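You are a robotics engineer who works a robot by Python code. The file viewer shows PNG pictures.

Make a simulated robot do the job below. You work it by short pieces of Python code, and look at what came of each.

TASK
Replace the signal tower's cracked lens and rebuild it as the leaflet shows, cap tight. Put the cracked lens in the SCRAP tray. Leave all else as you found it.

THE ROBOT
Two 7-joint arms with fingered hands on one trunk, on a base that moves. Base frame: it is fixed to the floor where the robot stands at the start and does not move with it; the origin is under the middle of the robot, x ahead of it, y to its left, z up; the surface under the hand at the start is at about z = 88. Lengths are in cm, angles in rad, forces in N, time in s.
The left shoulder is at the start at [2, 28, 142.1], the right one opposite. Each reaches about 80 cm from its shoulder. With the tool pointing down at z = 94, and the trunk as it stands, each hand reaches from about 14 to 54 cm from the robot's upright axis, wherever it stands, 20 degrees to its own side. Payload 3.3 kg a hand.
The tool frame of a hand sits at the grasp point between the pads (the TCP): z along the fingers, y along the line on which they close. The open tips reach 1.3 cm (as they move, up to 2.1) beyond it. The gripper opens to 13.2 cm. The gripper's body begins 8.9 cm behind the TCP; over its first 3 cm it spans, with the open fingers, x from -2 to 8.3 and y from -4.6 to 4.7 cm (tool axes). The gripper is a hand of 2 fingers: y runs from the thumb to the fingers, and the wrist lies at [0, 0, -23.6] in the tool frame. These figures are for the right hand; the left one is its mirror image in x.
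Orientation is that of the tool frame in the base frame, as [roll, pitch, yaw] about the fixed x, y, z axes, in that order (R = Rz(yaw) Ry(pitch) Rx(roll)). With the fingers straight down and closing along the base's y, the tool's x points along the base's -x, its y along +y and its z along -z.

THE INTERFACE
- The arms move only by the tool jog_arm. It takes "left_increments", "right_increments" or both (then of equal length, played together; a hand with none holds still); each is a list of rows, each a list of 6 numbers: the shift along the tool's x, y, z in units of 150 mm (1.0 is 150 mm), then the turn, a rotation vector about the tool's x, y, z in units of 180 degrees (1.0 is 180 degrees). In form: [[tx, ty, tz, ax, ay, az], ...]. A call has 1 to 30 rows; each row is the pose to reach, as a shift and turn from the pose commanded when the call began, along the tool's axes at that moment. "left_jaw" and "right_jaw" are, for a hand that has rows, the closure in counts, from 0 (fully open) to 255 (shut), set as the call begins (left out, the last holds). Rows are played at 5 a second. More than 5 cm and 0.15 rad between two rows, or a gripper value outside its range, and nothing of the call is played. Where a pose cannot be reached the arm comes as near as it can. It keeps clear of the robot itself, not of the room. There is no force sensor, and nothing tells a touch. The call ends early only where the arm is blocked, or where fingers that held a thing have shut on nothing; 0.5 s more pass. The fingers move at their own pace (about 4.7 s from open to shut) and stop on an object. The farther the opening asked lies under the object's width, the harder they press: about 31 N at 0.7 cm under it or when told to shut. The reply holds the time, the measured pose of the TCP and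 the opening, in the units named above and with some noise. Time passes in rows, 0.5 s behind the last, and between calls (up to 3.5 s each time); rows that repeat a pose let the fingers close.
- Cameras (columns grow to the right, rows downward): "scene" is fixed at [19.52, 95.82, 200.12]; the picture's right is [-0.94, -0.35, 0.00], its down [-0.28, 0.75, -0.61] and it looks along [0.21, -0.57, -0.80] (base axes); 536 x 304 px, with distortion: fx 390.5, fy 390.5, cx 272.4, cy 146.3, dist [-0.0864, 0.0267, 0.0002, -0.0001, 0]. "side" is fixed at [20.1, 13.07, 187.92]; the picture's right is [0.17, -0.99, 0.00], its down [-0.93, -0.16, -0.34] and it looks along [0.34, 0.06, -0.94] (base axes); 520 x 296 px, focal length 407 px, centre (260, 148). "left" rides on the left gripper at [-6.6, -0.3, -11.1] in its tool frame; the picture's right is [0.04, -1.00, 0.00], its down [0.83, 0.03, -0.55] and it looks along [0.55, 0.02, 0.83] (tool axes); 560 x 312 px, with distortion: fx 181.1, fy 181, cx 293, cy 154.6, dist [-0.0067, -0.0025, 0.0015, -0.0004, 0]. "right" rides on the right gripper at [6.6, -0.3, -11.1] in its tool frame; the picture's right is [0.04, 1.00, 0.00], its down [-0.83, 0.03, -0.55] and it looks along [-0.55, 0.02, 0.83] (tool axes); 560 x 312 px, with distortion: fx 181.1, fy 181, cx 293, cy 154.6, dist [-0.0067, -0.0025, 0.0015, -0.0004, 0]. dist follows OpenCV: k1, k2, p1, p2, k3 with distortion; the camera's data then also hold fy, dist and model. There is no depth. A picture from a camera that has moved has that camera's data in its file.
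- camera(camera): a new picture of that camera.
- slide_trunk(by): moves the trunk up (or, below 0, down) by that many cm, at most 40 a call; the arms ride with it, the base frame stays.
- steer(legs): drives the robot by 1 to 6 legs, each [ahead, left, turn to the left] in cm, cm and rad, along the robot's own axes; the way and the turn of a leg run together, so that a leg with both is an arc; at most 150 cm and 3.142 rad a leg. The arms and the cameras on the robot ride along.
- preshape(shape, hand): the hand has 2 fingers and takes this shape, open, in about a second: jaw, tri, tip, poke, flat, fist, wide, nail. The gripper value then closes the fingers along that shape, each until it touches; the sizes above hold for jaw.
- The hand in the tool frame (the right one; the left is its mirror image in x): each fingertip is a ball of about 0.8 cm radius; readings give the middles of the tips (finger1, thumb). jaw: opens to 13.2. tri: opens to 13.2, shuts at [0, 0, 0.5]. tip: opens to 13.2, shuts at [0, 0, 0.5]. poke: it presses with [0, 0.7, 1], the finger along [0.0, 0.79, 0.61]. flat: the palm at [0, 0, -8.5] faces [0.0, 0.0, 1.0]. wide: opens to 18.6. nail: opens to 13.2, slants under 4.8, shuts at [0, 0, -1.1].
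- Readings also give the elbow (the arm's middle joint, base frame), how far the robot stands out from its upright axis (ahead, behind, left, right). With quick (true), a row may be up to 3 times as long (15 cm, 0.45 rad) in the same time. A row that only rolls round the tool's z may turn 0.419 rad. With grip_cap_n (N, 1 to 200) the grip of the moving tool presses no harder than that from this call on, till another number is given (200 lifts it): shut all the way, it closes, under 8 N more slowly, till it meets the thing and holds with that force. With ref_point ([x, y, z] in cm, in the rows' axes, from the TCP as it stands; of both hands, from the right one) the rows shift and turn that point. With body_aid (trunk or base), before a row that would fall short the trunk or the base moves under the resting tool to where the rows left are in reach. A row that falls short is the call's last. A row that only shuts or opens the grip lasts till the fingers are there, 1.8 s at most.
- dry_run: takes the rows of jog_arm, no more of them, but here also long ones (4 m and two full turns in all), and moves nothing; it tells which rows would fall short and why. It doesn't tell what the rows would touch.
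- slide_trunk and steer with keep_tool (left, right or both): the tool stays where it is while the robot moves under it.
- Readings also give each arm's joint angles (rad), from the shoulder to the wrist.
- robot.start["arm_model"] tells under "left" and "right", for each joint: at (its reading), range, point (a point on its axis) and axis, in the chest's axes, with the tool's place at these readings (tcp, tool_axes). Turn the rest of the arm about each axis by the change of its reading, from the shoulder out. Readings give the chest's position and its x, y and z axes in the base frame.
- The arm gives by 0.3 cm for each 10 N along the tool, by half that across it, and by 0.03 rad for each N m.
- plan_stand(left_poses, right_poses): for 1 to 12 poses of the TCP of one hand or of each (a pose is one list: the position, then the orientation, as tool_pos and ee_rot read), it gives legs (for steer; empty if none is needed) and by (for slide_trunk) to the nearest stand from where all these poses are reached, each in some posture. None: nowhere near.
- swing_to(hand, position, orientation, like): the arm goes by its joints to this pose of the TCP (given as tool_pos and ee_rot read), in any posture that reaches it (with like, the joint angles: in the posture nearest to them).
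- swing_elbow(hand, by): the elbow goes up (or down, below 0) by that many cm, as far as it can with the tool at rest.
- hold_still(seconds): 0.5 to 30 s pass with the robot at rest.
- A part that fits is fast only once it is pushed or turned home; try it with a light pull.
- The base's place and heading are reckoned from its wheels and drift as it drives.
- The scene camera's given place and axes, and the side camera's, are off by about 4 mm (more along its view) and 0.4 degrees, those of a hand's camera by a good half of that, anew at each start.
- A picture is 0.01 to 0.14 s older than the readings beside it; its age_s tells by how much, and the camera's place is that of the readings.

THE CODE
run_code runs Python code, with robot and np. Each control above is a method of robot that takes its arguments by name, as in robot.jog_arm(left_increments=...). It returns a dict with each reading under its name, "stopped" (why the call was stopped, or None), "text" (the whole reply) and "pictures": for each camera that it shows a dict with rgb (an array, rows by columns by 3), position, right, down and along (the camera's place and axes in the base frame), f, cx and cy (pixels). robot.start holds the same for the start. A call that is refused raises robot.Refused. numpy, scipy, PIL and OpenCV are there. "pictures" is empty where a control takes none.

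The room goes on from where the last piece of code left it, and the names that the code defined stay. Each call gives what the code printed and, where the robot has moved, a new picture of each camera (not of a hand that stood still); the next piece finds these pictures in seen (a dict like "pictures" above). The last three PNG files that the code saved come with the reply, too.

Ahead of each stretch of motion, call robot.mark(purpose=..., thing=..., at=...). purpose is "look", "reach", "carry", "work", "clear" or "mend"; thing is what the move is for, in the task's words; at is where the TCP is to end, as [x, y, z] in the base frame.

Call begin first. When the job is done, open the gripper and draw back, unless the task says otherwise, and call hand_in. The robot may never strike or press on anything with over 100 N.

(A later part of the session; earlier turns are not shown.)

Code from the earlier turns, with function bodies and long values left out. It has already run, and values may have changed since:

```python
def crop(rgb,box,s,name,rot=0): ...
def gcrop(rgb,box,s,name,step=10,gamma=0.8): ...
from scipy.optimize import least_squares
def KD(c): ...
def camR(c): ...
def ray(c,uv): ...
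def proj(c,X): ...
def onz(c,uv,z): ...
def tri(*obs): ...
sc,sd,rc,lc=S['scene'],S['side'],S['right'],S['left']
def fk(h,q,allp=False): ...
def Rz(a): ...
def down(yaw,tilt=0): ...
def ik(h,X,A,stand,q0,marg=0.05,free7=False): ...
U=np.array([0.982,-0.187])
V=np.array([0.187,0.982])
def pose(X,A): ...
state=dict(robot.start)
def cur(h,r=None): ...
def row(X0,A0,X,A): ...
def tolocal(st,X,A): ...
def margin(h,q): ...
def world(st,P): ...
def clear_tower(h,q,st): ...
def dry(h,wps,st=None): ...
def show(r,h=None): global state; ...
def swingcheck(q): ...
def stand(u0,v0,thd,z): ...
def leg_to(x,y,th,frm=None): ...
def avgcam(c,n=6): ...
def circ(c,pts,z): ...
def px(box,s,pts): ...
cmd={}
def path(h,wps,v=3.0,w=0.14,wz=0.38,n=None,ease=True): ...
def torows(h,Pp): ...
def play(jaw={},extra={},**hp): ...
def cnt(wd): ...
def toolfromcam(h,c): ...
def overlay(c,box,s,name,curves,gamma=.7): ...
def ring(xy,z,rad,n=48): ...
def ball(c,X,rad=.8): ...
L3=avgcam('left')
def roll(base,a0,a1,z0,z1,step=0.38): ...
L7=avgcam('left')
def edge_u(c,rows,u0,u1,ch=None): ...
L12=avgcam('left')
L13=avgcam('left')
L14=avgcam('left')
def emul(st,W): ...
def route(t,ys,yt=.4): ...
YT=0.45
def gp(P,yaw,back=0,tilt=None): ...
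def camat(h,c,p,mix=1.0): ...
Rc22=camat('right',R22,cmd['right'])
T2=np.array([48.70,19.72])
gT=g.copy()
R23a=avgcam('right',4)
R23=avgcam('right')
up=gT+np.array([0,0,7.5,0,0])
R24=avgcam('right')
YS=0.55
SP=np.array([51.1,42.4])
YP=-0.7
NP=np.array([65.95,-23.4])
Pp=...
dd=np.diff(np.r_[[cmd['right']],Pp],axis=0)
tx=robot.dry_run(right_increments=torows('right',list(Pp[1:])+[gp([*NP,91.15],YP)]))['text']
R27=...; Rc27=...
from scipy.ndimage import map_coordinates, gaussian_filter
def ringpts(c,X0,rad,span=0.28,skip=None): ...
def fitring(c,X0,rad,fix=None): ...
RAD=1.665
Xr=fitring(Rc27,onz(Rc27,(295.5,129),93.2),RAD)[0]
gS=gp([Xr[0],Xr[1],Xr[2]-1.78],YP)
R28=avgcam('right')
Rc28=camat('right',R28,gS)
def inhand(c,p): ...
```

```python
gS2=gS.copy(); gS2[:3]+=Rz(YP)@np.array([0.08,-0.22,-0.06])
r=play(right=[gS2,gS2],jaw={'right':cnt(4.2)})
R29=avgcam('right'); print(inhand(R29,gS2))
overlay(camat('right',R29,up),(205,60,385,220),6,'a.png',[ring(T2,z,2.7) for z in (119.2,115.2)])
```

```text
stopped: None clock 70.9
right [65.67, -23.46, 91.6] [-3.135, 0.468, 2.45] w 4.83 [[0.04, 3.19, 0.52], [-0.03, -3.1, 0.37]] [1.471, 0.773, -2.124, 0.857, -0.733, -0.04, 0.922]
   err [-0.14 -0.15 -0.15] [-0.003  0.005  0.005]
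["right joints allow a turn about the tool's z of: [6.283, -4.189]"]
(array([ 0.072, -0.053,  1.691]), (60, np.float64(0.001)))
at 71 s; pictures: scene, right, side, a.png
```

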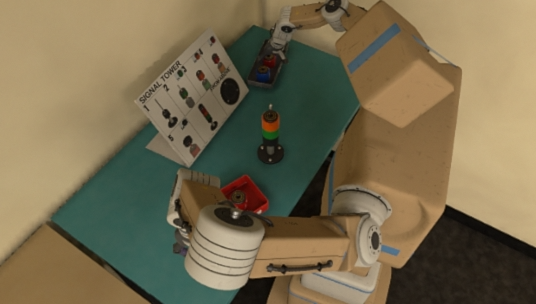

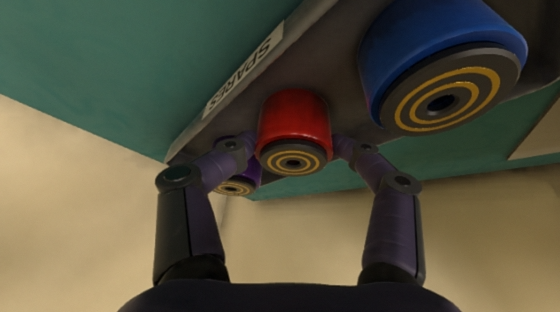

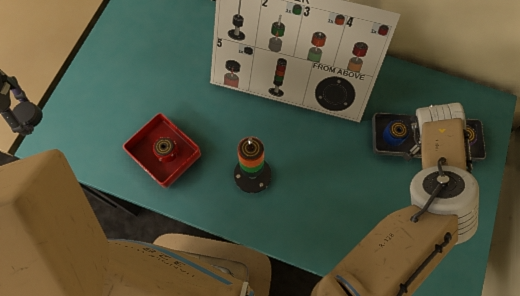

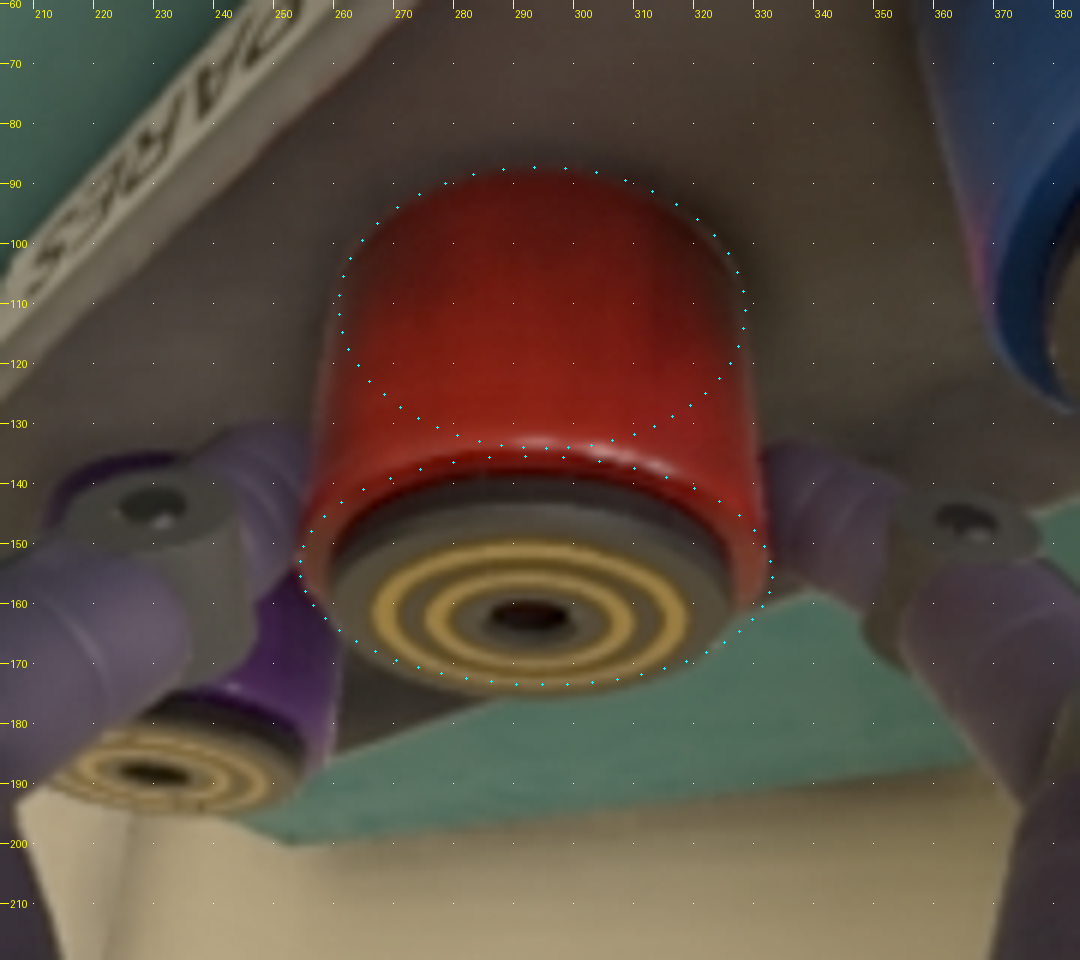

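```python
Pp=path('right',[gS2+[0,0,6.5,0,0],gp([63,-18,108],-.55),gp([56.5,-1,117],-.1),gp([50.2,15,119],.35),up],v=3.6,w=.11)
dd=np.diff(np.r_[[cmd['right']],Pp],axis=0); print(len(Pp),np.linalg.norm(dd[:,:3],axis=1).max(),np.abs(dd[:,3]).max())
tx=robot.dry_run(right_increments=torows('right',list(Pp)+[gT]))['text']; print(tx)
if tx.startswith('every'):
    robot.mark(purpose='carry',thing='spare red lens',at=gT[:3].round(1).tolist())
    r=play(right=Pp)
    R30=avgcam('right'); C30=avgcam('scene'); print(toolfromcam('right',R30)[0]-up[:3],inhand(R30,up))
    for c in (R24,R30):
        cc=camat('right',c,up); print('orange ring',fitring(cc,np.r_[T2,108.2],RAD))
    overlay(camat('right',R30,up),(205,0,385,220),5,'a.png',[ring(T2,z,2.7) for z in (119.2,115.2,107.7,103.7,99.7)])
    gcrop(C30['rgb'],(240,60,310,170),9,'c.png')
```

```text
22 3.584302309541954 0.08510526245831337
every row is in reach
right fingertips at the last pose, as now bent (base frame): [[47.2, 22.5, 110.4], [49.9, 16.7, 110.5]]
stopped: None clock 76.5
right [48.48, 19.48, 118.32] [-3.138, 0.466, -2.689] w 4.83 [[0.04, 3.19, 0.52], [0.01, -3.08, 0.45]] [2.384, 0.548, -1.847, 2.395, -1.089, 0.115, 1.431]
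   err [-0.04 -0.15  0.02] [-0.005  0.002  0.001]
["right joints allow a turn about the tool's z of: [1.571, -4.363]"]
[-0.21651427 -0.13247293  0.10535612] (array([ 0.051, -0.008,  1.712]), (60, np.float64(0.002)))
orange ring (array([ 48.847,  19.673, 108.183]), 1.665, 56, np.float64(0.001))
orange ring (array([ 48.813,  19.745, 108.279]), 1.665, 56, np.float64(0.001))
at 76 s; pictures: scene, right, side, a.png, c.png
```

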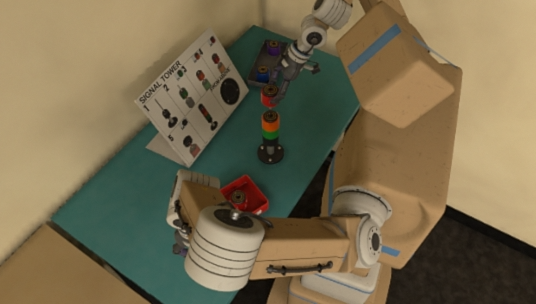

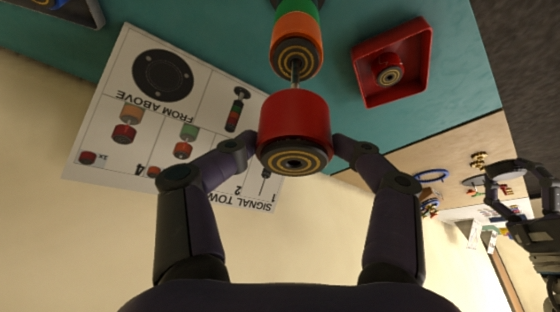

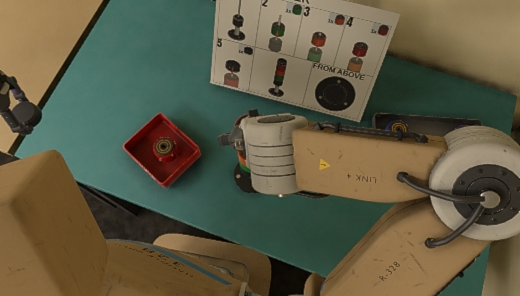

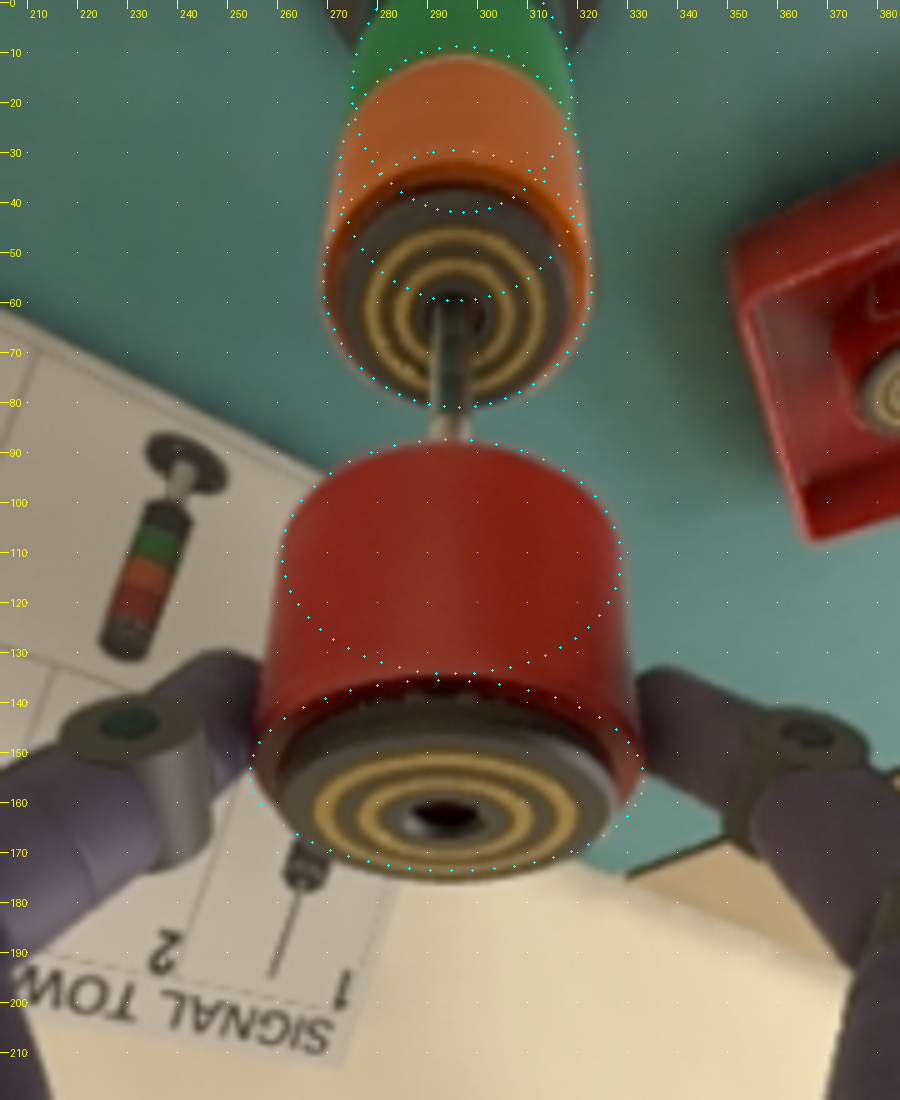

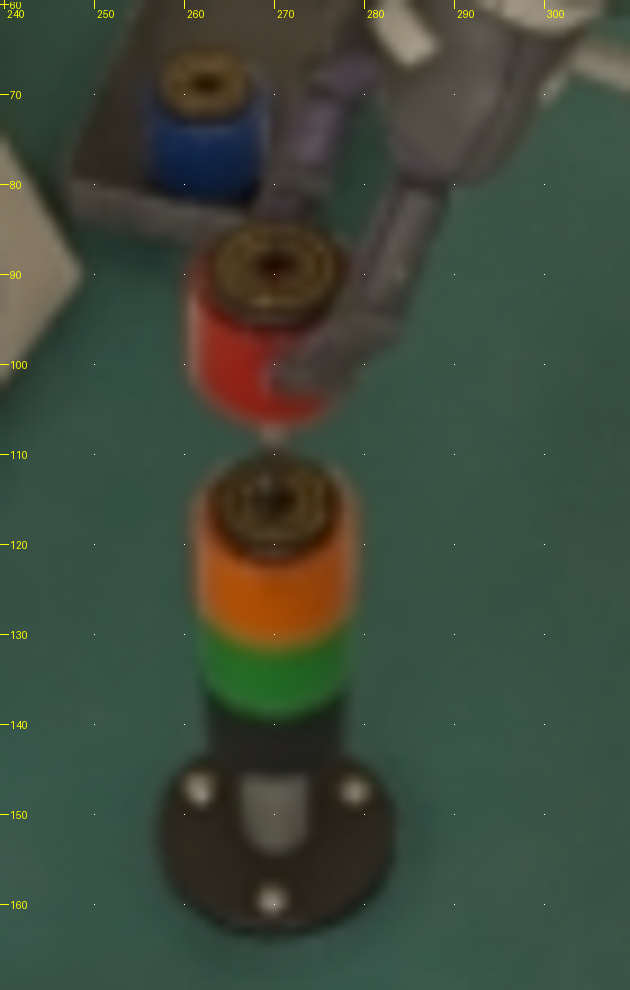

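```python
off=np.r_[Rz(YT)@np.array([0.05,-0.04,0]),0,0]
robot.mark(purpose='carry',thing='spare red lens',at=gT[:3].round(1).tolist())
mid=gT+off+[0,0,4.1,0,0]
r=play(right=path('right',[mid],v=0.9))
R31=avgcam('right',4); e1=toolfromcam('right',R31)[0]-mid[:3]; ih=inhand(R31,mid); print(e1,ih,fitring(camat('right',R31,mid),np.r_[T2,108.2],RAD))
overlay(camat('right',R31,mid),(205,0,385,220),5,'b.png',[ring(T2,z,2.7) for z in (107.7,103.7,99.7)])
if (e1[2]+r['right_tool_pos'][2]-mid[2])/2<0.3 and abs(ih[0][2]-1.71)<0.1:
    low=gT+off+[0,0,-0.25,0,0]
    r=play(right=path('right',[low],v=0.9))
    R32=avgcam('right');C32=avgcam('scene'); print(toolfromcam('right',R32)[0]-low[:3],inhand(R32,low))
    overlay(camat('right',R32,gT),(205,0,385,220),5,'a.png',[ring(T2,z,2.7) for z in (111.7,107.7,103.7,99.7)])
    gcrop(C32['rgb'],(240,60,310,170),9,'c.png')
```

```text
stopped: None clock 77.8
right [48.33, 19.4, 114.97] [-3.138, 0.466, -2.689] w 4.83 [[0.04, 3.19, 0.52], [0.01, -3.08, 0.45]] [2.292, 0.527, -1.887, 2.433, -1.082, -0.023, 1.45]
   err [-0.25 -0.22  0.07] [-0.005  0.002  0.001]
["right joints allow a turn about the tool's z of: [1.571, -4.363]"]
[-0.23464646 -0.17822787  0.08077092] (array([ 0.056, -0.007,  1.71 ]), (60, np.float64(0.001))) (array([ 48.901,  19.811, 108.243]), 1.665, 47, np.float64(0.003))
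stopped: None clock 79.5
right [48.43, 19.41, 110.77] [-3.137, 0.47, -2.687] w 4.83 [[0.04, 3.19, 0.52], [0.01, -3.08, 0.45]] [2.162, 0.494, -1.943, 2.447, -1.077, -0.197, 1.452]
   err [-0.15 -0.21  0.22] [-0.004 -0.002  0.003]
["right joints allow a turn about the tool's z of: [1.571, -4.363]"]
[-0.19433934 -0.16872079  0.2253592 ] (array([ 0.008, -0.006,  1.772]), (54, np.float64(0.004)))
at 79 s; pictures: scene, right, side, b.png, a.png, c.png
```

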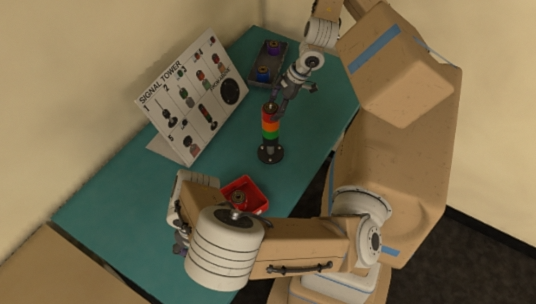

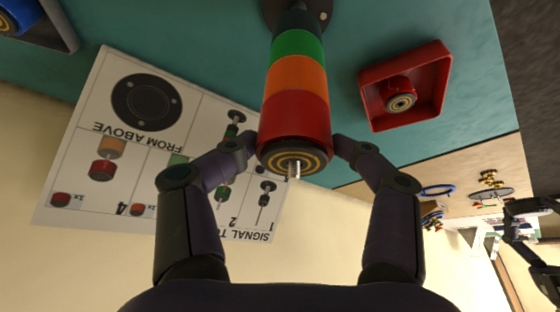

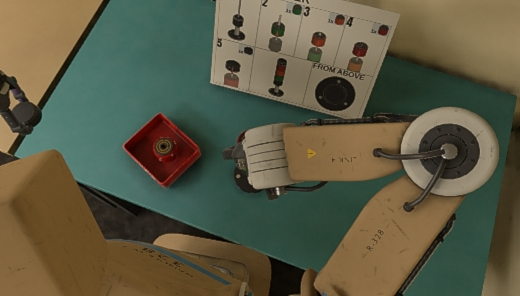

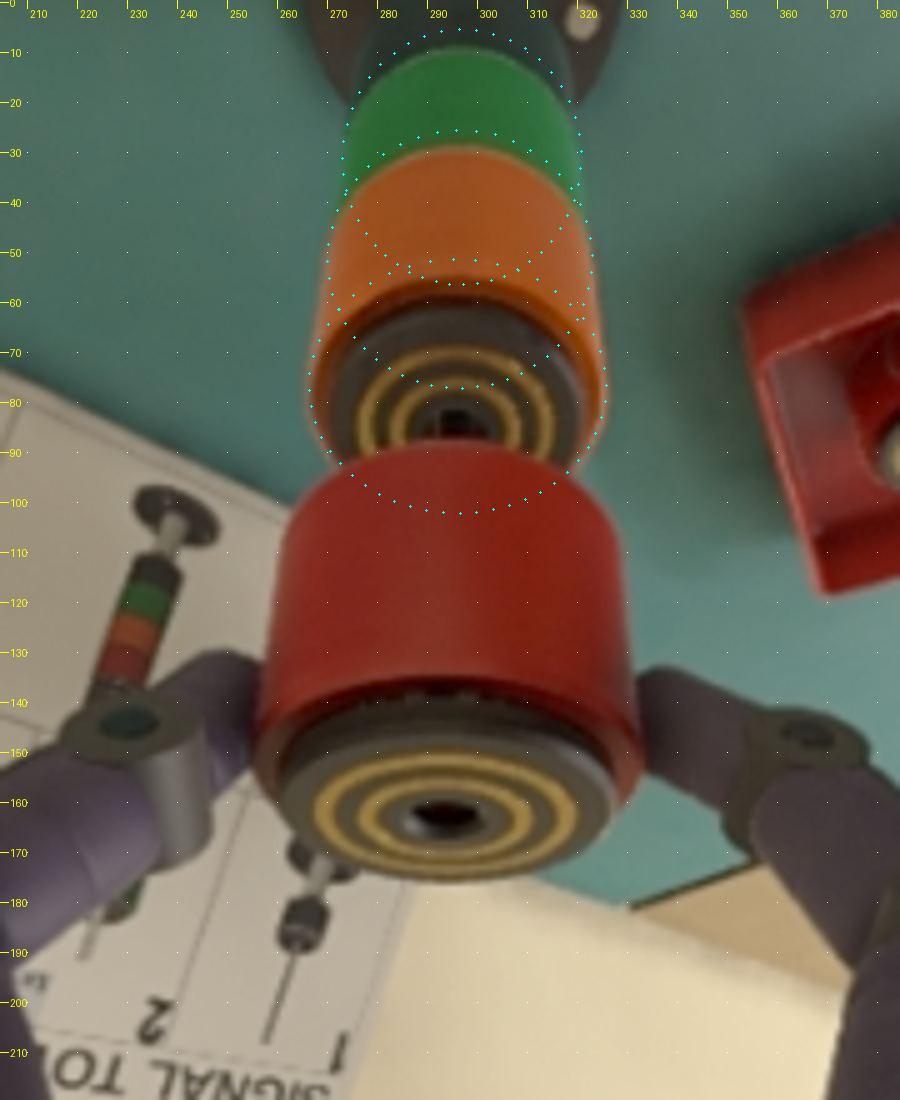

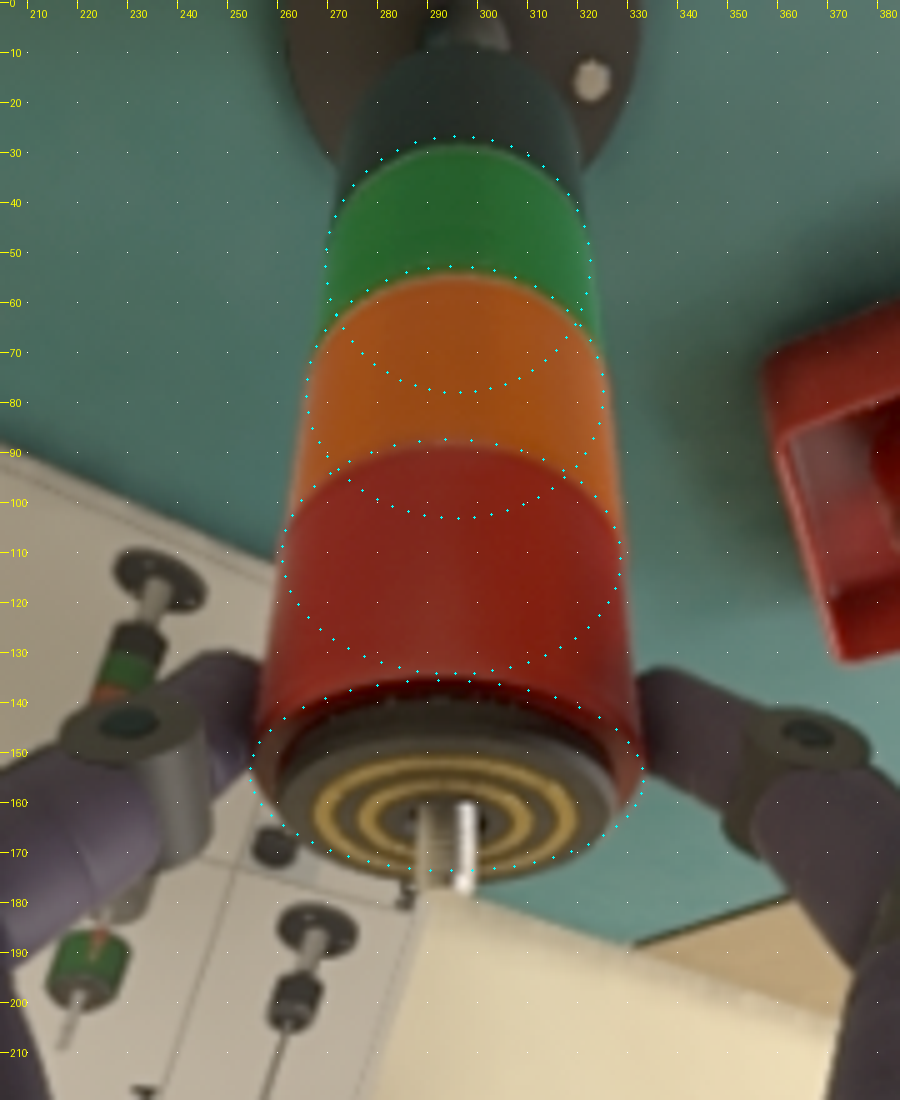

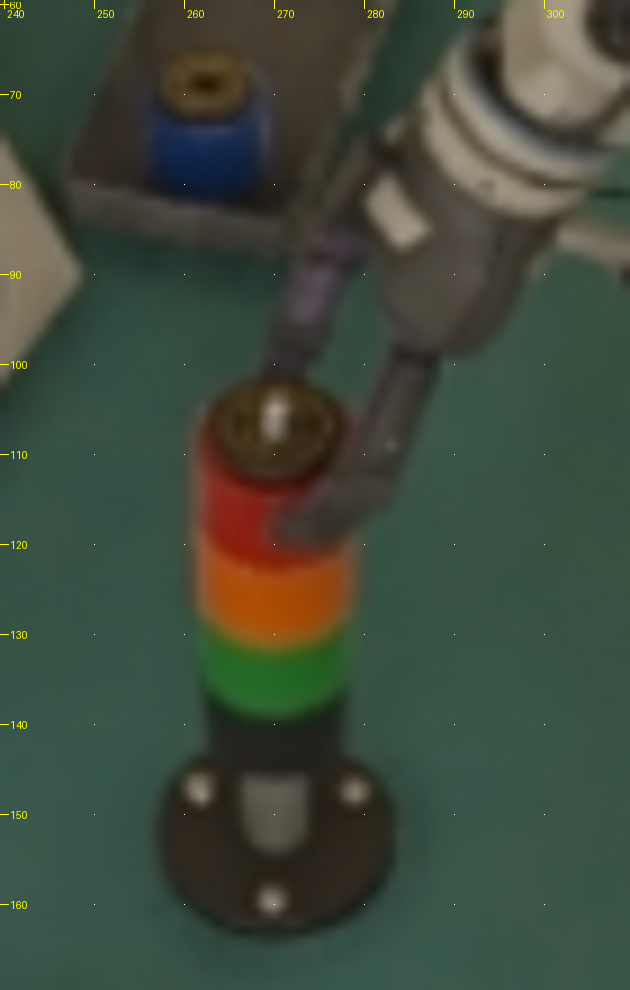

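```python
robot.mark(purpose='clear',thing='spare red lens',at=(gT[:3]+[0,0,10]).round(1).tolist())
r=play(right=[gT+off+[0,0,-0.1,0,0]],jaw={'right':cnt(7.2)})
if r['right_width']<5.8: r=play(right=[cmd['right']],jaw={'right':cnt(7.2)})
r=robot.slide_trunk(by=10); show(r); print(r['robot x, y, heading'],r['chest position'],r['stands out'],r['right_elbow'])
cmd['right'][2]+=10
R33=avgcam('right'); Rc=camat('right',R33,cmd['right']); print(fitring(Rc,np.r_[T2,112.2],RAD),fitring(R33,np.r_[T2,112.2],RAD))
overlay(Rc,(205,0,385,160),6,'a.png',[])
```

```text
stopped: None clock 80.1
right [48.46, 19.41, 110.78] [-3.137, 0.468, -2.687] w 5.43 [[-0.02, 3.42, 0.43], [-0.01, -3.41, 0.39]] [2.162, 0.494, -1.943, 2.443, -1.077, -0.194, 1.449]
   err [-0.12 -0.21  0.08] [-0.005  0.     0.003]
["right joints allow a turn about the tool's z of: [1.571, -4.363]"]
stopped: None clock 80.6
right [48.46, 19.42, 110.75] [-3.137, 0.464, -2.687] w 7.15 [[-0.02, 4.41, 0.47], [0.05, -4.52, 0.41]] [2.162, 0.494, -1.943, 2.443, -1.077, -0.194, 1.45]
   err [-0.12 -0.2   0.05] [-0.006  0.004  0.003]
["right joints allow a turn about the tool's z of: [1.571, -4.363]"]
stopped: None clock 82.4
left [48.01, 68.25, 119.09] [3.139, 0.001, -1.076] w 4.87 [[0.03, 3.35, 0.5], [0.04, -3.2, 0.46]] [-0.621, 2.553, 0.429, 2.107, -0.796, 0.419, 0.169]
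right [48.61, 19.59, 120.56] [-3.139, 0.464, -2.687] w 7.15 [[-0.02, 4.41, 0.47], [0.05, -4.52, 0.41]] [1.827, 0.543, -1.524, 2.443, -1.463, -0.188, 1.45]
[13.26, 35.12, -0.014] [13.8, 35.17, 142.16] [40.8, 30.9, 50.5, 46.5] [40.44, -6.05, 148.96]
(array([ 48.797,  19.728, 112.353]), 1.665, 60, np.float64(0.001)) (array([ 48.666,  19.672, 112.296]), 1.665, 60, np.float64(0.001))
at 82 s; pictures: scene, right, left, side, a.png
```

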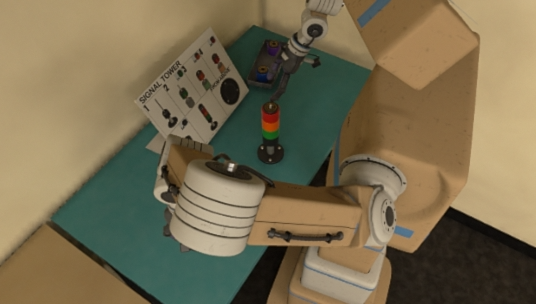

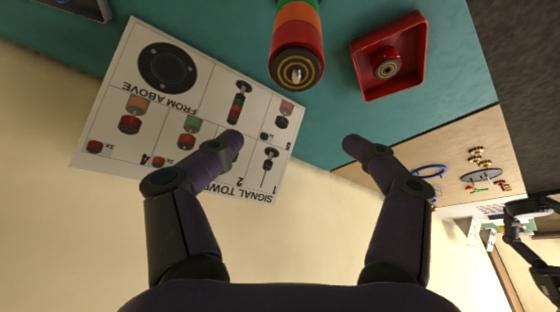

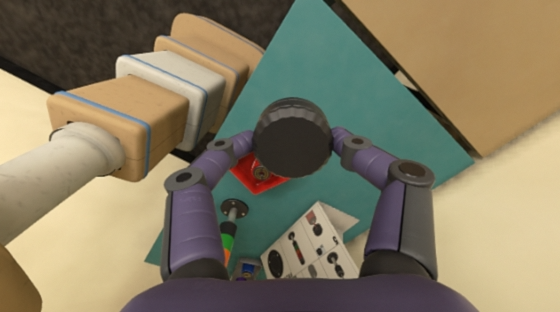

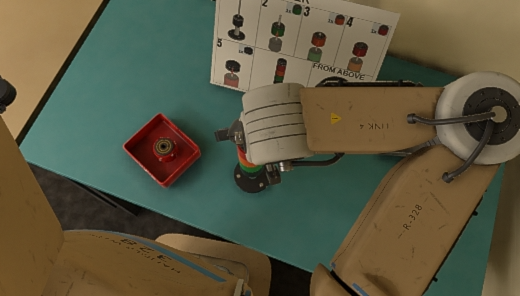

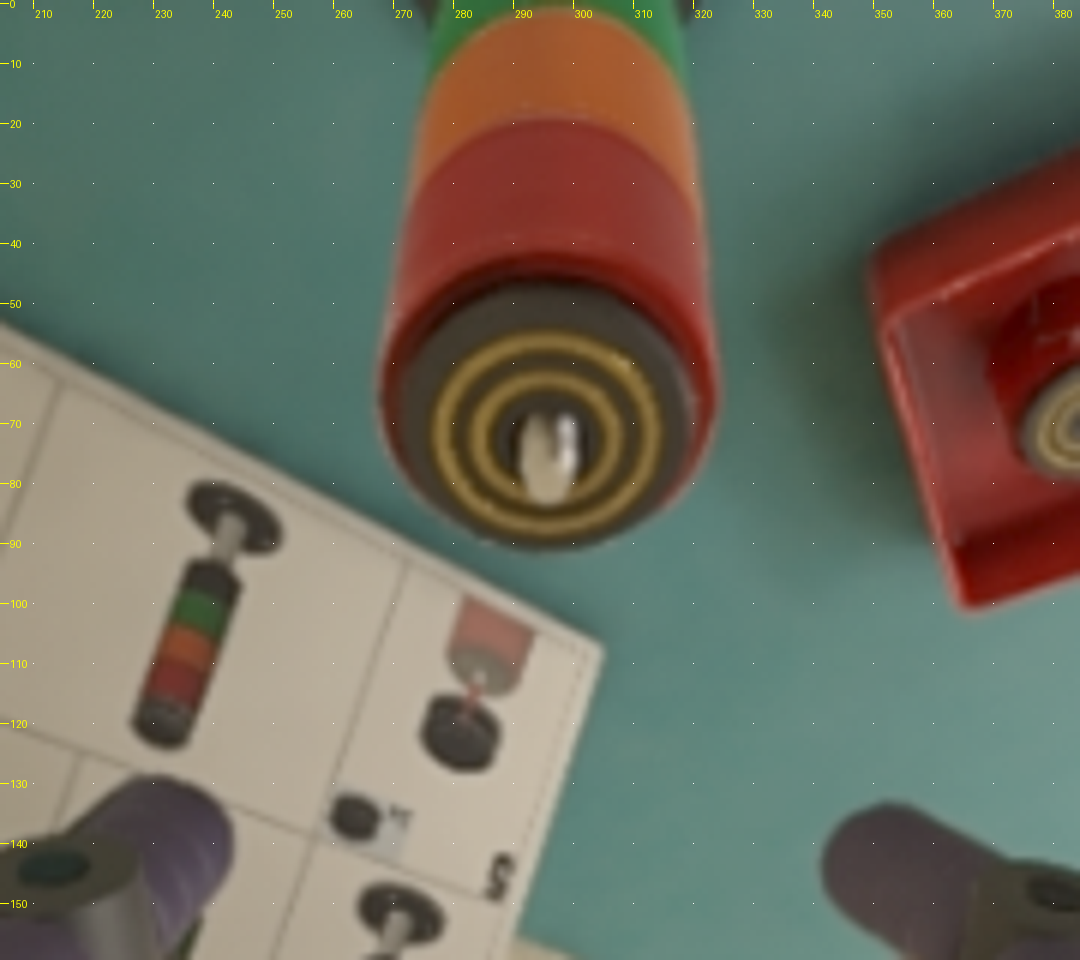

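```python
def vline(*obs):
    A=np.zeros((2,2));b=np.zeros(2)
    for c,uv in obs:
        o,d=ray(c,uv); d=d[:2]/np.linalg.norm(d[:2]); M=np.eye(2)-np.outer(d,d); A+=M;b+=M@o[:2]
    return np.linalg.solve(A,b)
wc=vline((R27,(228,240)),(sc,(263,10)),(rc,(80,265))); print('corner',wc,wc@U,wc@V)
base2=np.array([13.26,35.13,-0.014])
def loc(p,b): return Rz(-b[2])[:2,:2]@(np.array(p[:2])-b[:2])
def wor(p,b): return Rz(b[2])[:2,:2]@np.array(p[:2])+b[:2]
lL=loc([47.98,68.2],base2); lE=loc(state['right_elbow'],base2); lR=loc(state['right_tool_pos'],base2)
T3=np.array([48.68,19.85])
for th in (-.6,-.7,-.8,-.87):
    b=np.r_[T3-Rz(th)[:2,:2]@lL,th]; print(th,b.round(1),'u,v',(b[:2]@U).round(1),(b[:2]@V).round(1),'elbow v',(wor(lE,b)@V).round(1),'R',wor(lR,b).round(1),np.round(leg_to(*b,base2),2))
```

```text
corner [ 80.46738402 -54.32053655] 89.17691143876209 -38.295366076231815
-0.6 [ 1.5 11.5 -0.6] u,v -0.7 11.6 elbow v -36.9 R [ 22.3 -21. ] [ -4.16 -26.47  -0.59]
-0.7 [ 0.9 16.3 -0.7] u,v -2.2 16.1 elbow v -33.0 R [ 18.4 -18.2] [ -5.12 -22.45  -0.69]
-0.8 [ 0.7 21.  -0.8] u,v -3.2 20.8 elbow v -28.5 R [ 14.7 -14.9] [ -6.07 -18.36  -0.79]
-0.87 [ 0.9 24.4 -0.9] u,v -3.6 24.1 elbow v -25.0 R [ 12.4 -12.5] [ -6.74 -15.44  -0.86]
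at 82 s; pictures: none, as the robot has not moved
```

```python
th=-0.94; b3=np.r_[T3-Rz(th)[:2,:2]@lL,th]
robot.mark(purpose='carry',thing="signal tower's cap",at=[48.7,19.85,119.1])
r=robot.steer(legs=[leg_to(*b3,base2)]); show(r); print(r['robot x, y, heading'],b3,r['chest position'])
L34=avgcam('left');R34=avgcam('right');C34=avgcam('scene'); print(toolfromcam('left',L34))
overlay(L34,(245,35,345,135),10,'a.png',[]); overlay(L14,(245,35,345,135),10,'b.png',[])
u,v=proj(R34,[*T3,113])[0].astype(int); print(u,v)
overlay(R34,(min(u-45,470),v-45,min(u+45,560),v+55),10,'c.png',[])
```

```text
stopped: None clock 85.3
left [48.97, 20.56, 119.09] [3.139, 0.001, -1.996] w 4.87 [[0.03, 3.35, 0.5], [0.04, -3.2, 0.46]] [-0.621, 2.553, 0.429, 2.105, -0.796, 0.421, 0.168]
right [10.45, -9.62, 120.6] [-3.138, 0.467, 2.678] w 7.15 [[-0.02, 4.41, 0.47], [0.05, -4.52, 0.41]] [1.829, 0.541, -1.524, 2.445, -1.463, -0.187, 1.452]
[1.39, 27.65, -0.93] [ 1.38176341 27.72274509 -0.94      ] [1.89, 27.66, 142.15]
(array([ 48.87150282,  20.55371702, 119.11895685]), array([[-0.41343573, -0.91053292, -0.00084194],
       [-0.91053328,  0.41343533,  0.00061288],
       [-0.00020996,  0.00102   , -0.99999946]]))
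506 178
at 85 s; pictures: scene, right, left, side, a.png, b.png, c.png
```

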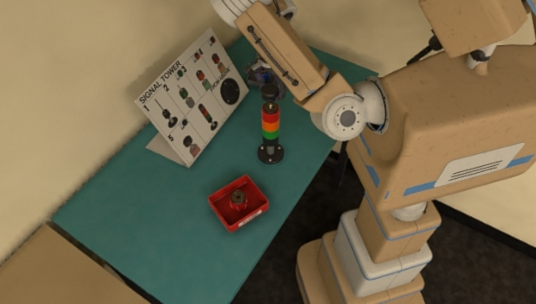

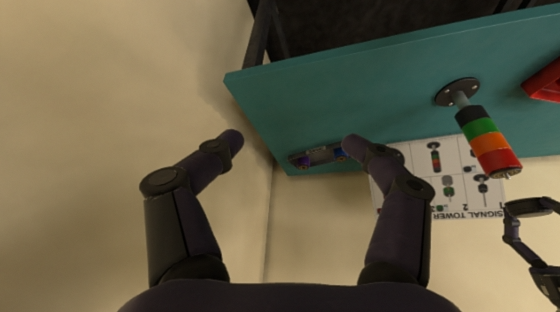

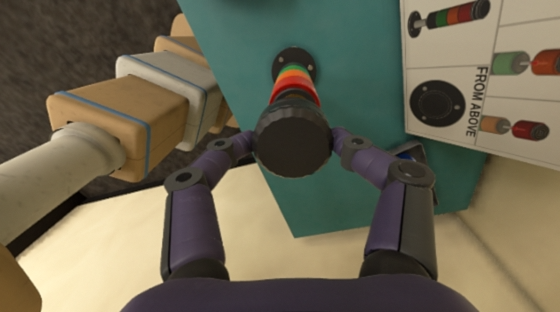

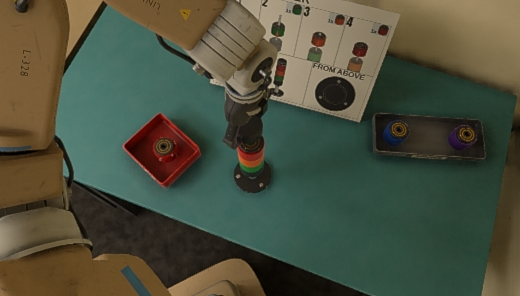

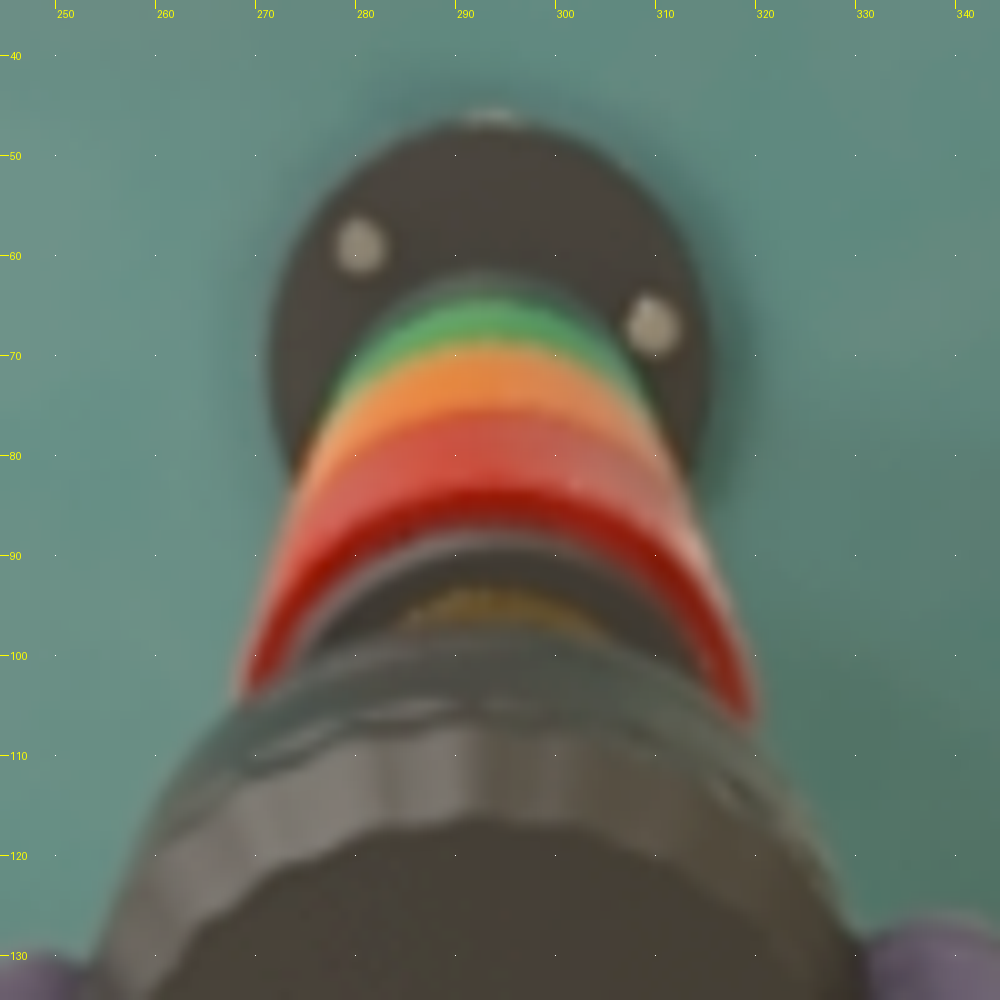

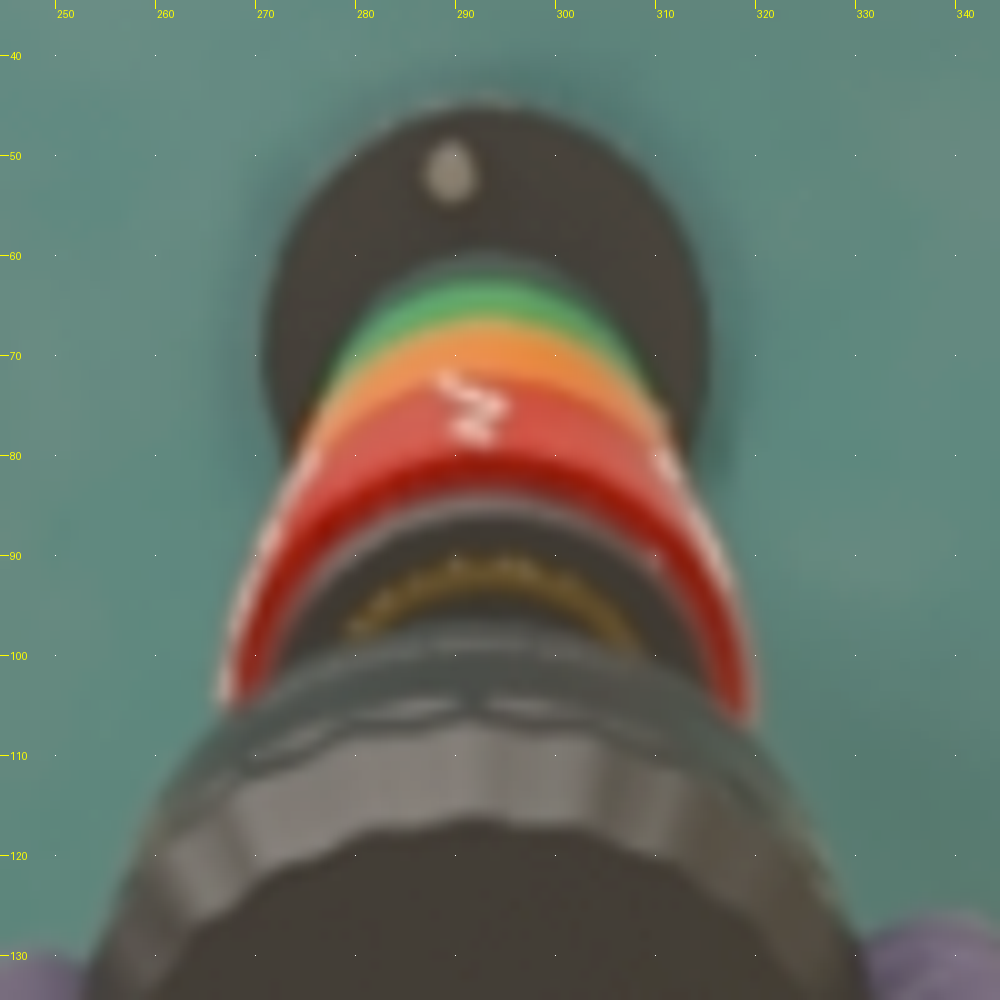

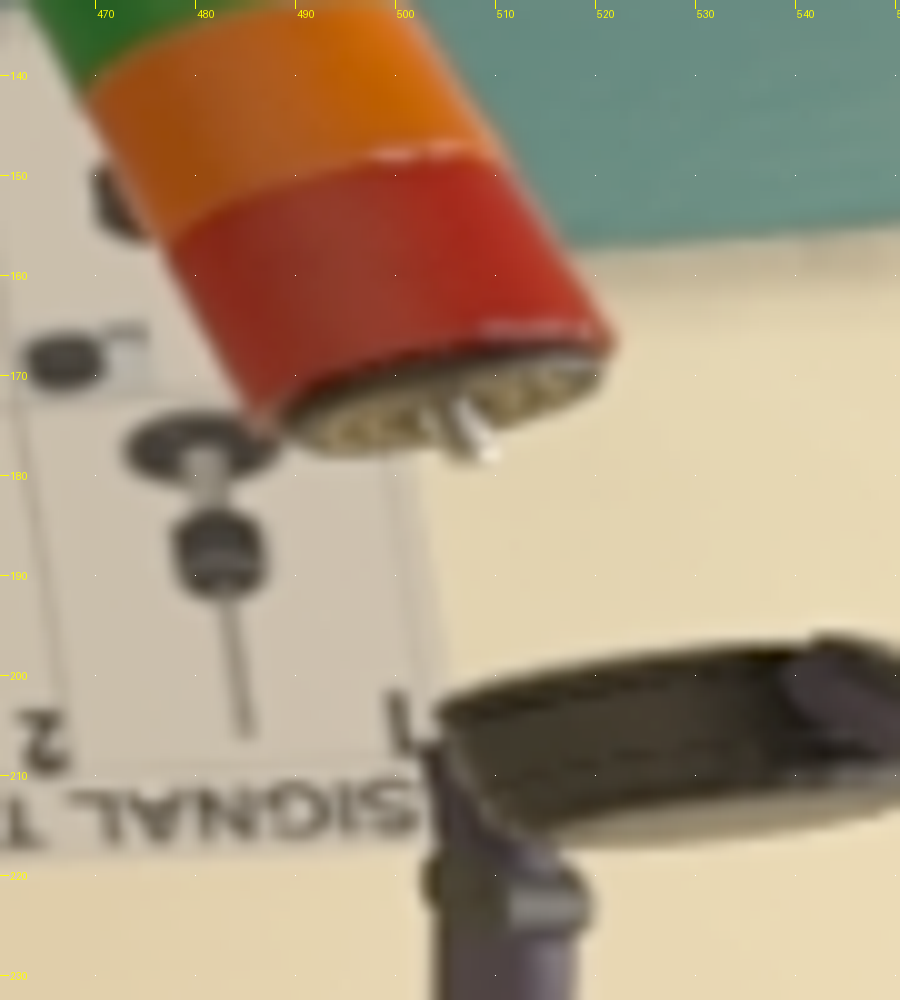

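```python
def edgefit(c,xy,z,rad,feat,yaw,arc,span=.35,sign=1):
    g=feat(c['rgb'].astype(float)); xy=np.array(xy,float)
    for it in range(3):
        P=[]
        for a in yaw+np.linspace(-arc,arc,41):
            rs=np.linspace(rad-span,rad+span,41); e=np.array([np.cos(a),np.sin(a)])
            uv=proj(c,np.c_[xy+np.outer(rs,e),np.full(41,z)]); v=sign*np.gradient(map_coordinates(g,[uv[:,1],uv[:,0]],order=3)); w=np.maximum(v-.5*v.max(),0)
            if w.sum()>0: P.append(xy+e*(rs*w).sum()/w.sum())
        P=np.array(P); s=least_squares(lambda v:np.linalg.norm(P-v,axis=1)-rad,xy,loss='cauchy',f_scale=.04); xy=s.x
    return xy.round(3)
def towerintool(c,z,guess=(0,0)):
    cc=camat('left',c,np.array([0,0,z,0,0.]))
    return dict(foot=edgefit(cc,guess,88.9,4.75,lambda a:a[...,1],0,1.5,.6), orange=edgefit(cc,guess,103.7,2.7,lambda a:a[...,1]-a[...,0],0,1.0,.4), green=edgefit(cc,guess,99.7,2.7,lambda a:-a[...,1],0,.8,.3))
for nm,c,z,g in [('L3',L3,113.2,(0,0)),('L7',L7,113.35,(0,0)),('L12',L12,113.4,(0,0)),('L13',L13,113.92,(0,0)),('L14',L14,119.12,(0,0)),('L34',L34,119.12,(-.2,0))]: print(nm,towerintool(c,z,g))
for c,g in ((L14,(0,0)),(L34,(-.25,0))):
    cc=camat('left',c,np.array([0,0,119.12,0,0.])); print(edgefit(cc,g,111.7,2.62,lambda a:a[...,1],0,.9,.3))
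```

```text
L3 {'foot': array([0.48 , 0.041]), 'orange': array([ 0.374, -0.009]), 'green': array([0.376, 0.016])}
L7 {'foot': array([ 0.348, -0.099]), 'orange': array([ 0.42 , -0.056]), 'green': array([ 0.453, -0.045])}
L12 {'foot': array([0.504, 0.061]), 'orange': array([0.433, 0.018]), 'green': array([0.45 , 0.058])}
L13 {'foot': array([0.342, 0.016]), 'orange': array([ 0.437, -0.026]), 'green': array([ 0.463, -0.009])}
L14 {'foot': array([ 0.256, -0.102]), 'orange': array([ 0.386, -0.095]), 'green': array([ 0.423, -0.07 ])}
L34 {'foot': array([ 0.003, -0.162]), 'orange': array([ 0.121, -0.116]), 'green': array([ 0.152, -0.13 ])}
[-0.225 -0.089]
[ 0.115 -0.161]
at 85 s; pictures: none, as the robot has not moved
```

```python
cmd['left']=np.array([48.9,20.55,119.0,1.146,0])
ax=cmd['left'][:3]+Rz(1.146)@np.array([-0.28,-0.07,0])
Y0=1.146-2.9-0.06   # yaw at which joint 7 is near -2.8
cg=np.array([ax[0],ax[1],113.15,Y0,0])
tgt=cg+[0,0,2.2,3.6,0]
Pp=path('left',[tgt],v=1.2,w=.125)
print(robot.dry_run(left_increments=torows('left',list(Pp)+[cg+[0,0,.2,a,0] for a in (3.6,2,1,0,1,2,3,4,5,5.7)]))['text'])
robot.mark(purpose='carry',thing="signal tower's cap",at=[round(ax[0],1),round(ax[1],1),113.4])
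r=play(left=Pp)
L35=avgcam('left');R35=avgcam('right'); print(toolfromcam('left',L35)[0]-tgt[:3],towerintool(L35,115.45,(0,0)))
overlay(L35,(215,35,375,190),6,'a.png',[]); overlay(R35,(461,132,551,232),10,'c.png',[])
```

```text
every row is in reach
left fingertips at the last pose, as now bent (base frame): [[51.0, 17.9, 112.9], [46.6, 22.7, 113.0]]
stopped: None clock 87.9
left [48.83, 20.29, 115.33] [3.138, 0.003, -1.353] w 4.87 [[0.03, 3.35, 0.5], [0.04, -3.2, 0.46]] [-0.84, 2.428, 0.642, 2.082, -0.976, 0.279, 0.775]
   err [-0.02  0.02 -0.02] [0.002 0.004 0.003]
["left joints allow a turn about the tool's z of: [3.665, -2.269]"]
[-0.11772187  0.13288108  0.08030664] {'foot': array([ 0.127, -0.056]), 'orange': array([ 0.304, -0.08 ]), 'green': array([ 0.3  , -0.087])}
at 88 s; pictures: scene, left, side, a.png, c.png
```

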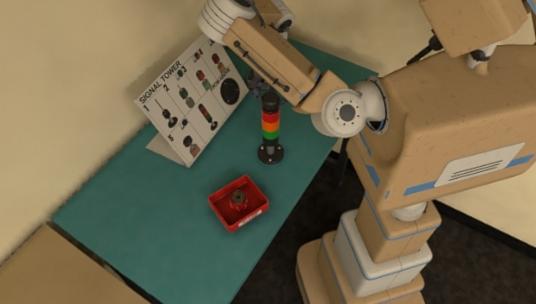

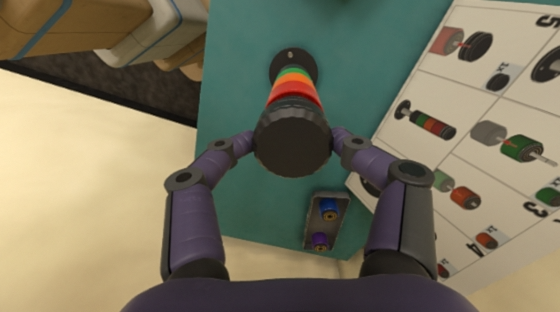

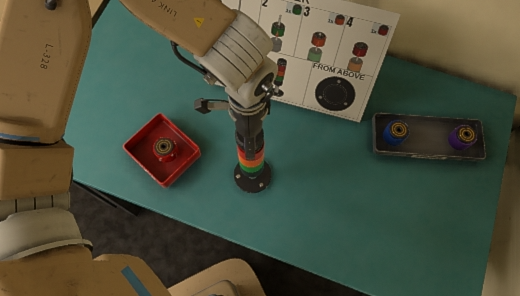

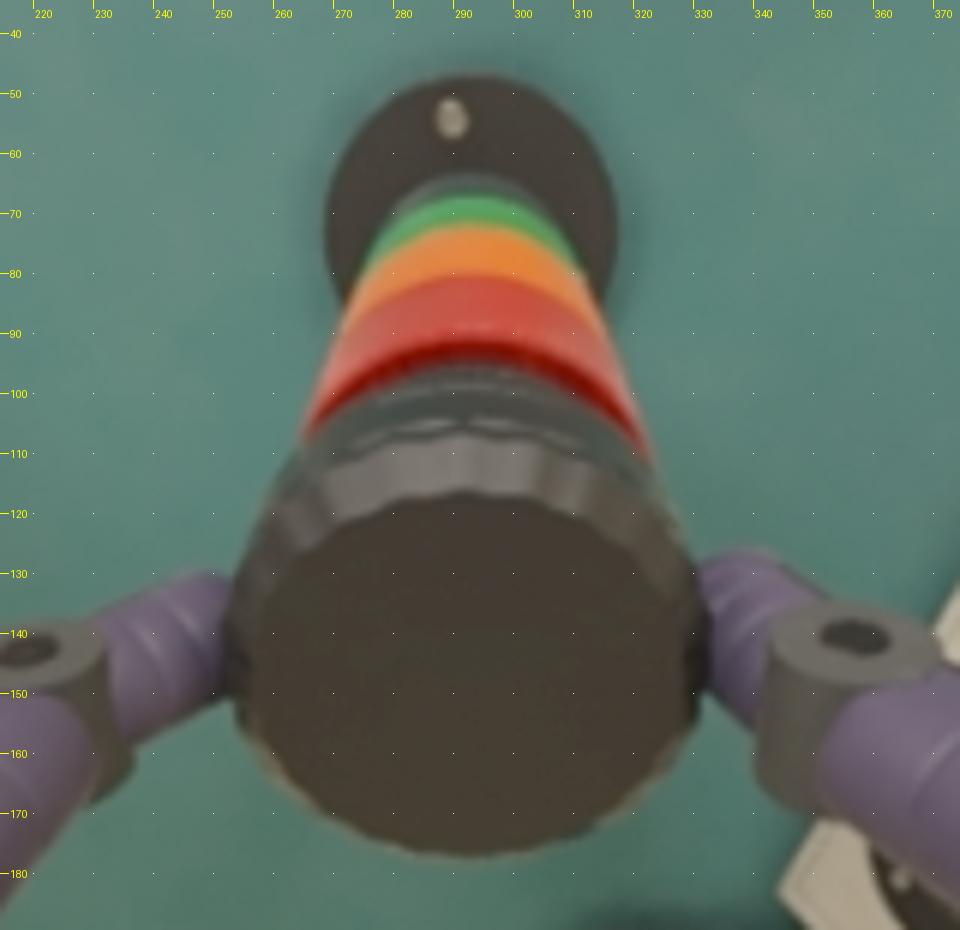

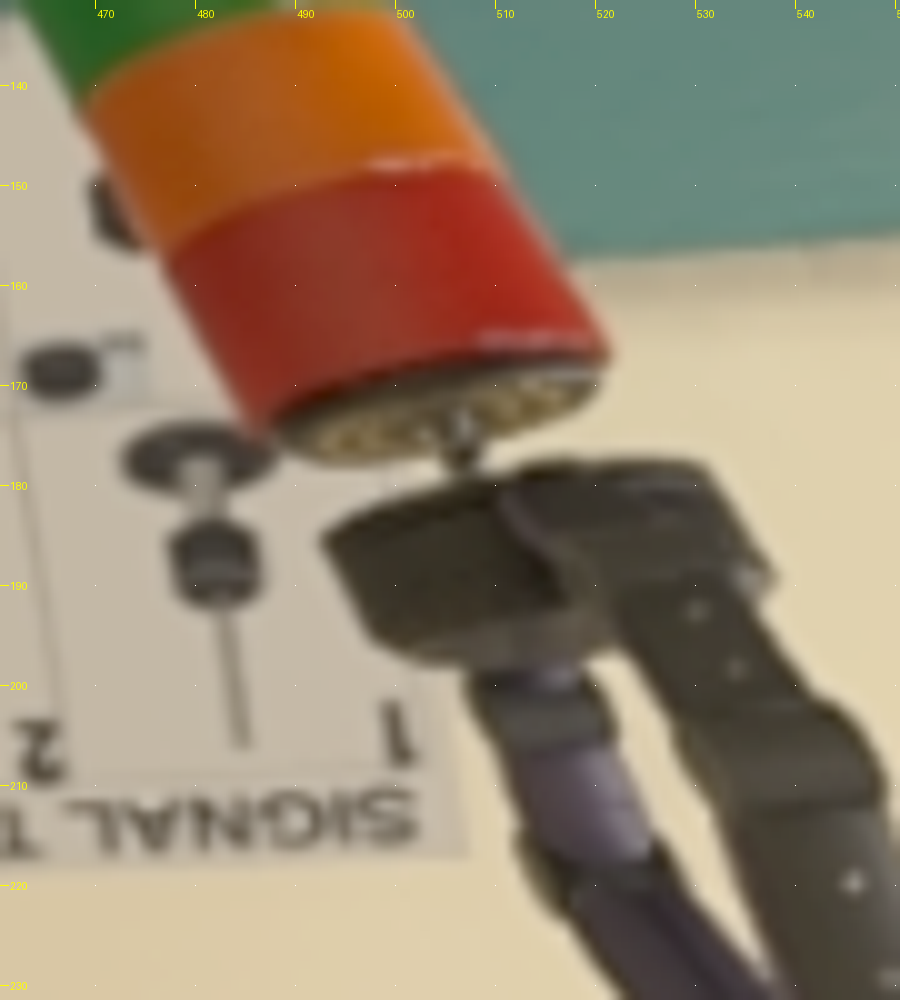

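```python
cg[:3]+=Rz(cmd['left'][3])@np.array([-0.08,-0.05,0])
r=play(left=path('left',[cg+[0,0,0.12,3.6,0]],v=0.7))
L36=avgcam('left');R36=avgcam('right'); z36=(toolfromcam('left',L36)[0][2]+r['left_tool_pos'][2])/2; print(z36,towerintool(L36,113.45))
overlay(R36,(471,142,541,212),12,'b.png',[])
if z36<113.65:
    robot.mark(purpose='work',thing="signal tower's cap (screw on)",at=cg[:3].round(1).tolist())
    r=play(left=roll(cg,3.6,0,0.12,0.06))
    L37=avgcam('left');R37=avgcam('right'); print(toolfromcam('left',L37)[0],towerintool(L37,113.4))
    overlay(L37,(215,35,375,190),6,'a.png',[]); overlay(R37,(471,142,541,212),12,'c.png',[])
```

```text
stopped: None clock 89.0
left [49.02, 20.28, 113.48] [3.138, 0.003, -1.354] w 4.88 [[0.03, 3.35, 0.5], [0.04, -3.2, 0.46]] [-0.901, 2.436, 0.63, 2.066, -0.941, 0.229, 0.771]
   err [0.11 0.08 0.21] [0.002 0.004 0.002]
["left joints allow a turn about the tool's z of: [3.665, -2.269]"]
113.43346842587334 {'foot': array([0.226, 0.008]), 'orange': array([ 0.413, -0.022]), 'green': array([ 0.4  , -0.006])}
stopped: None clock 91.6
left [48.72, 20.33, 113.25] [-3.14, -0.007, 1.323] w 4.88 [[0.05, 3.19, 0.55], [0.04, -3.2, 0.46]] [-0.852, 2.505, 0.513, 2.07, -0.826, 0.246, -2.812]
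   err [-0.19  0.13  0.04] [ 0.007 -0.    -0.005]
["left joints allow a turn about the tool's z of: [0.175, -5.76]"]
[ 48.76194633  20.22472593 113.28490051] {'foot': array([0.743, 0.176]), 'orange': array([0.434, 0.014]), 'green': array([0.459, 0.036])}
at 92 s; pictures: scene, left, side, b.png, a.png, c.png
```

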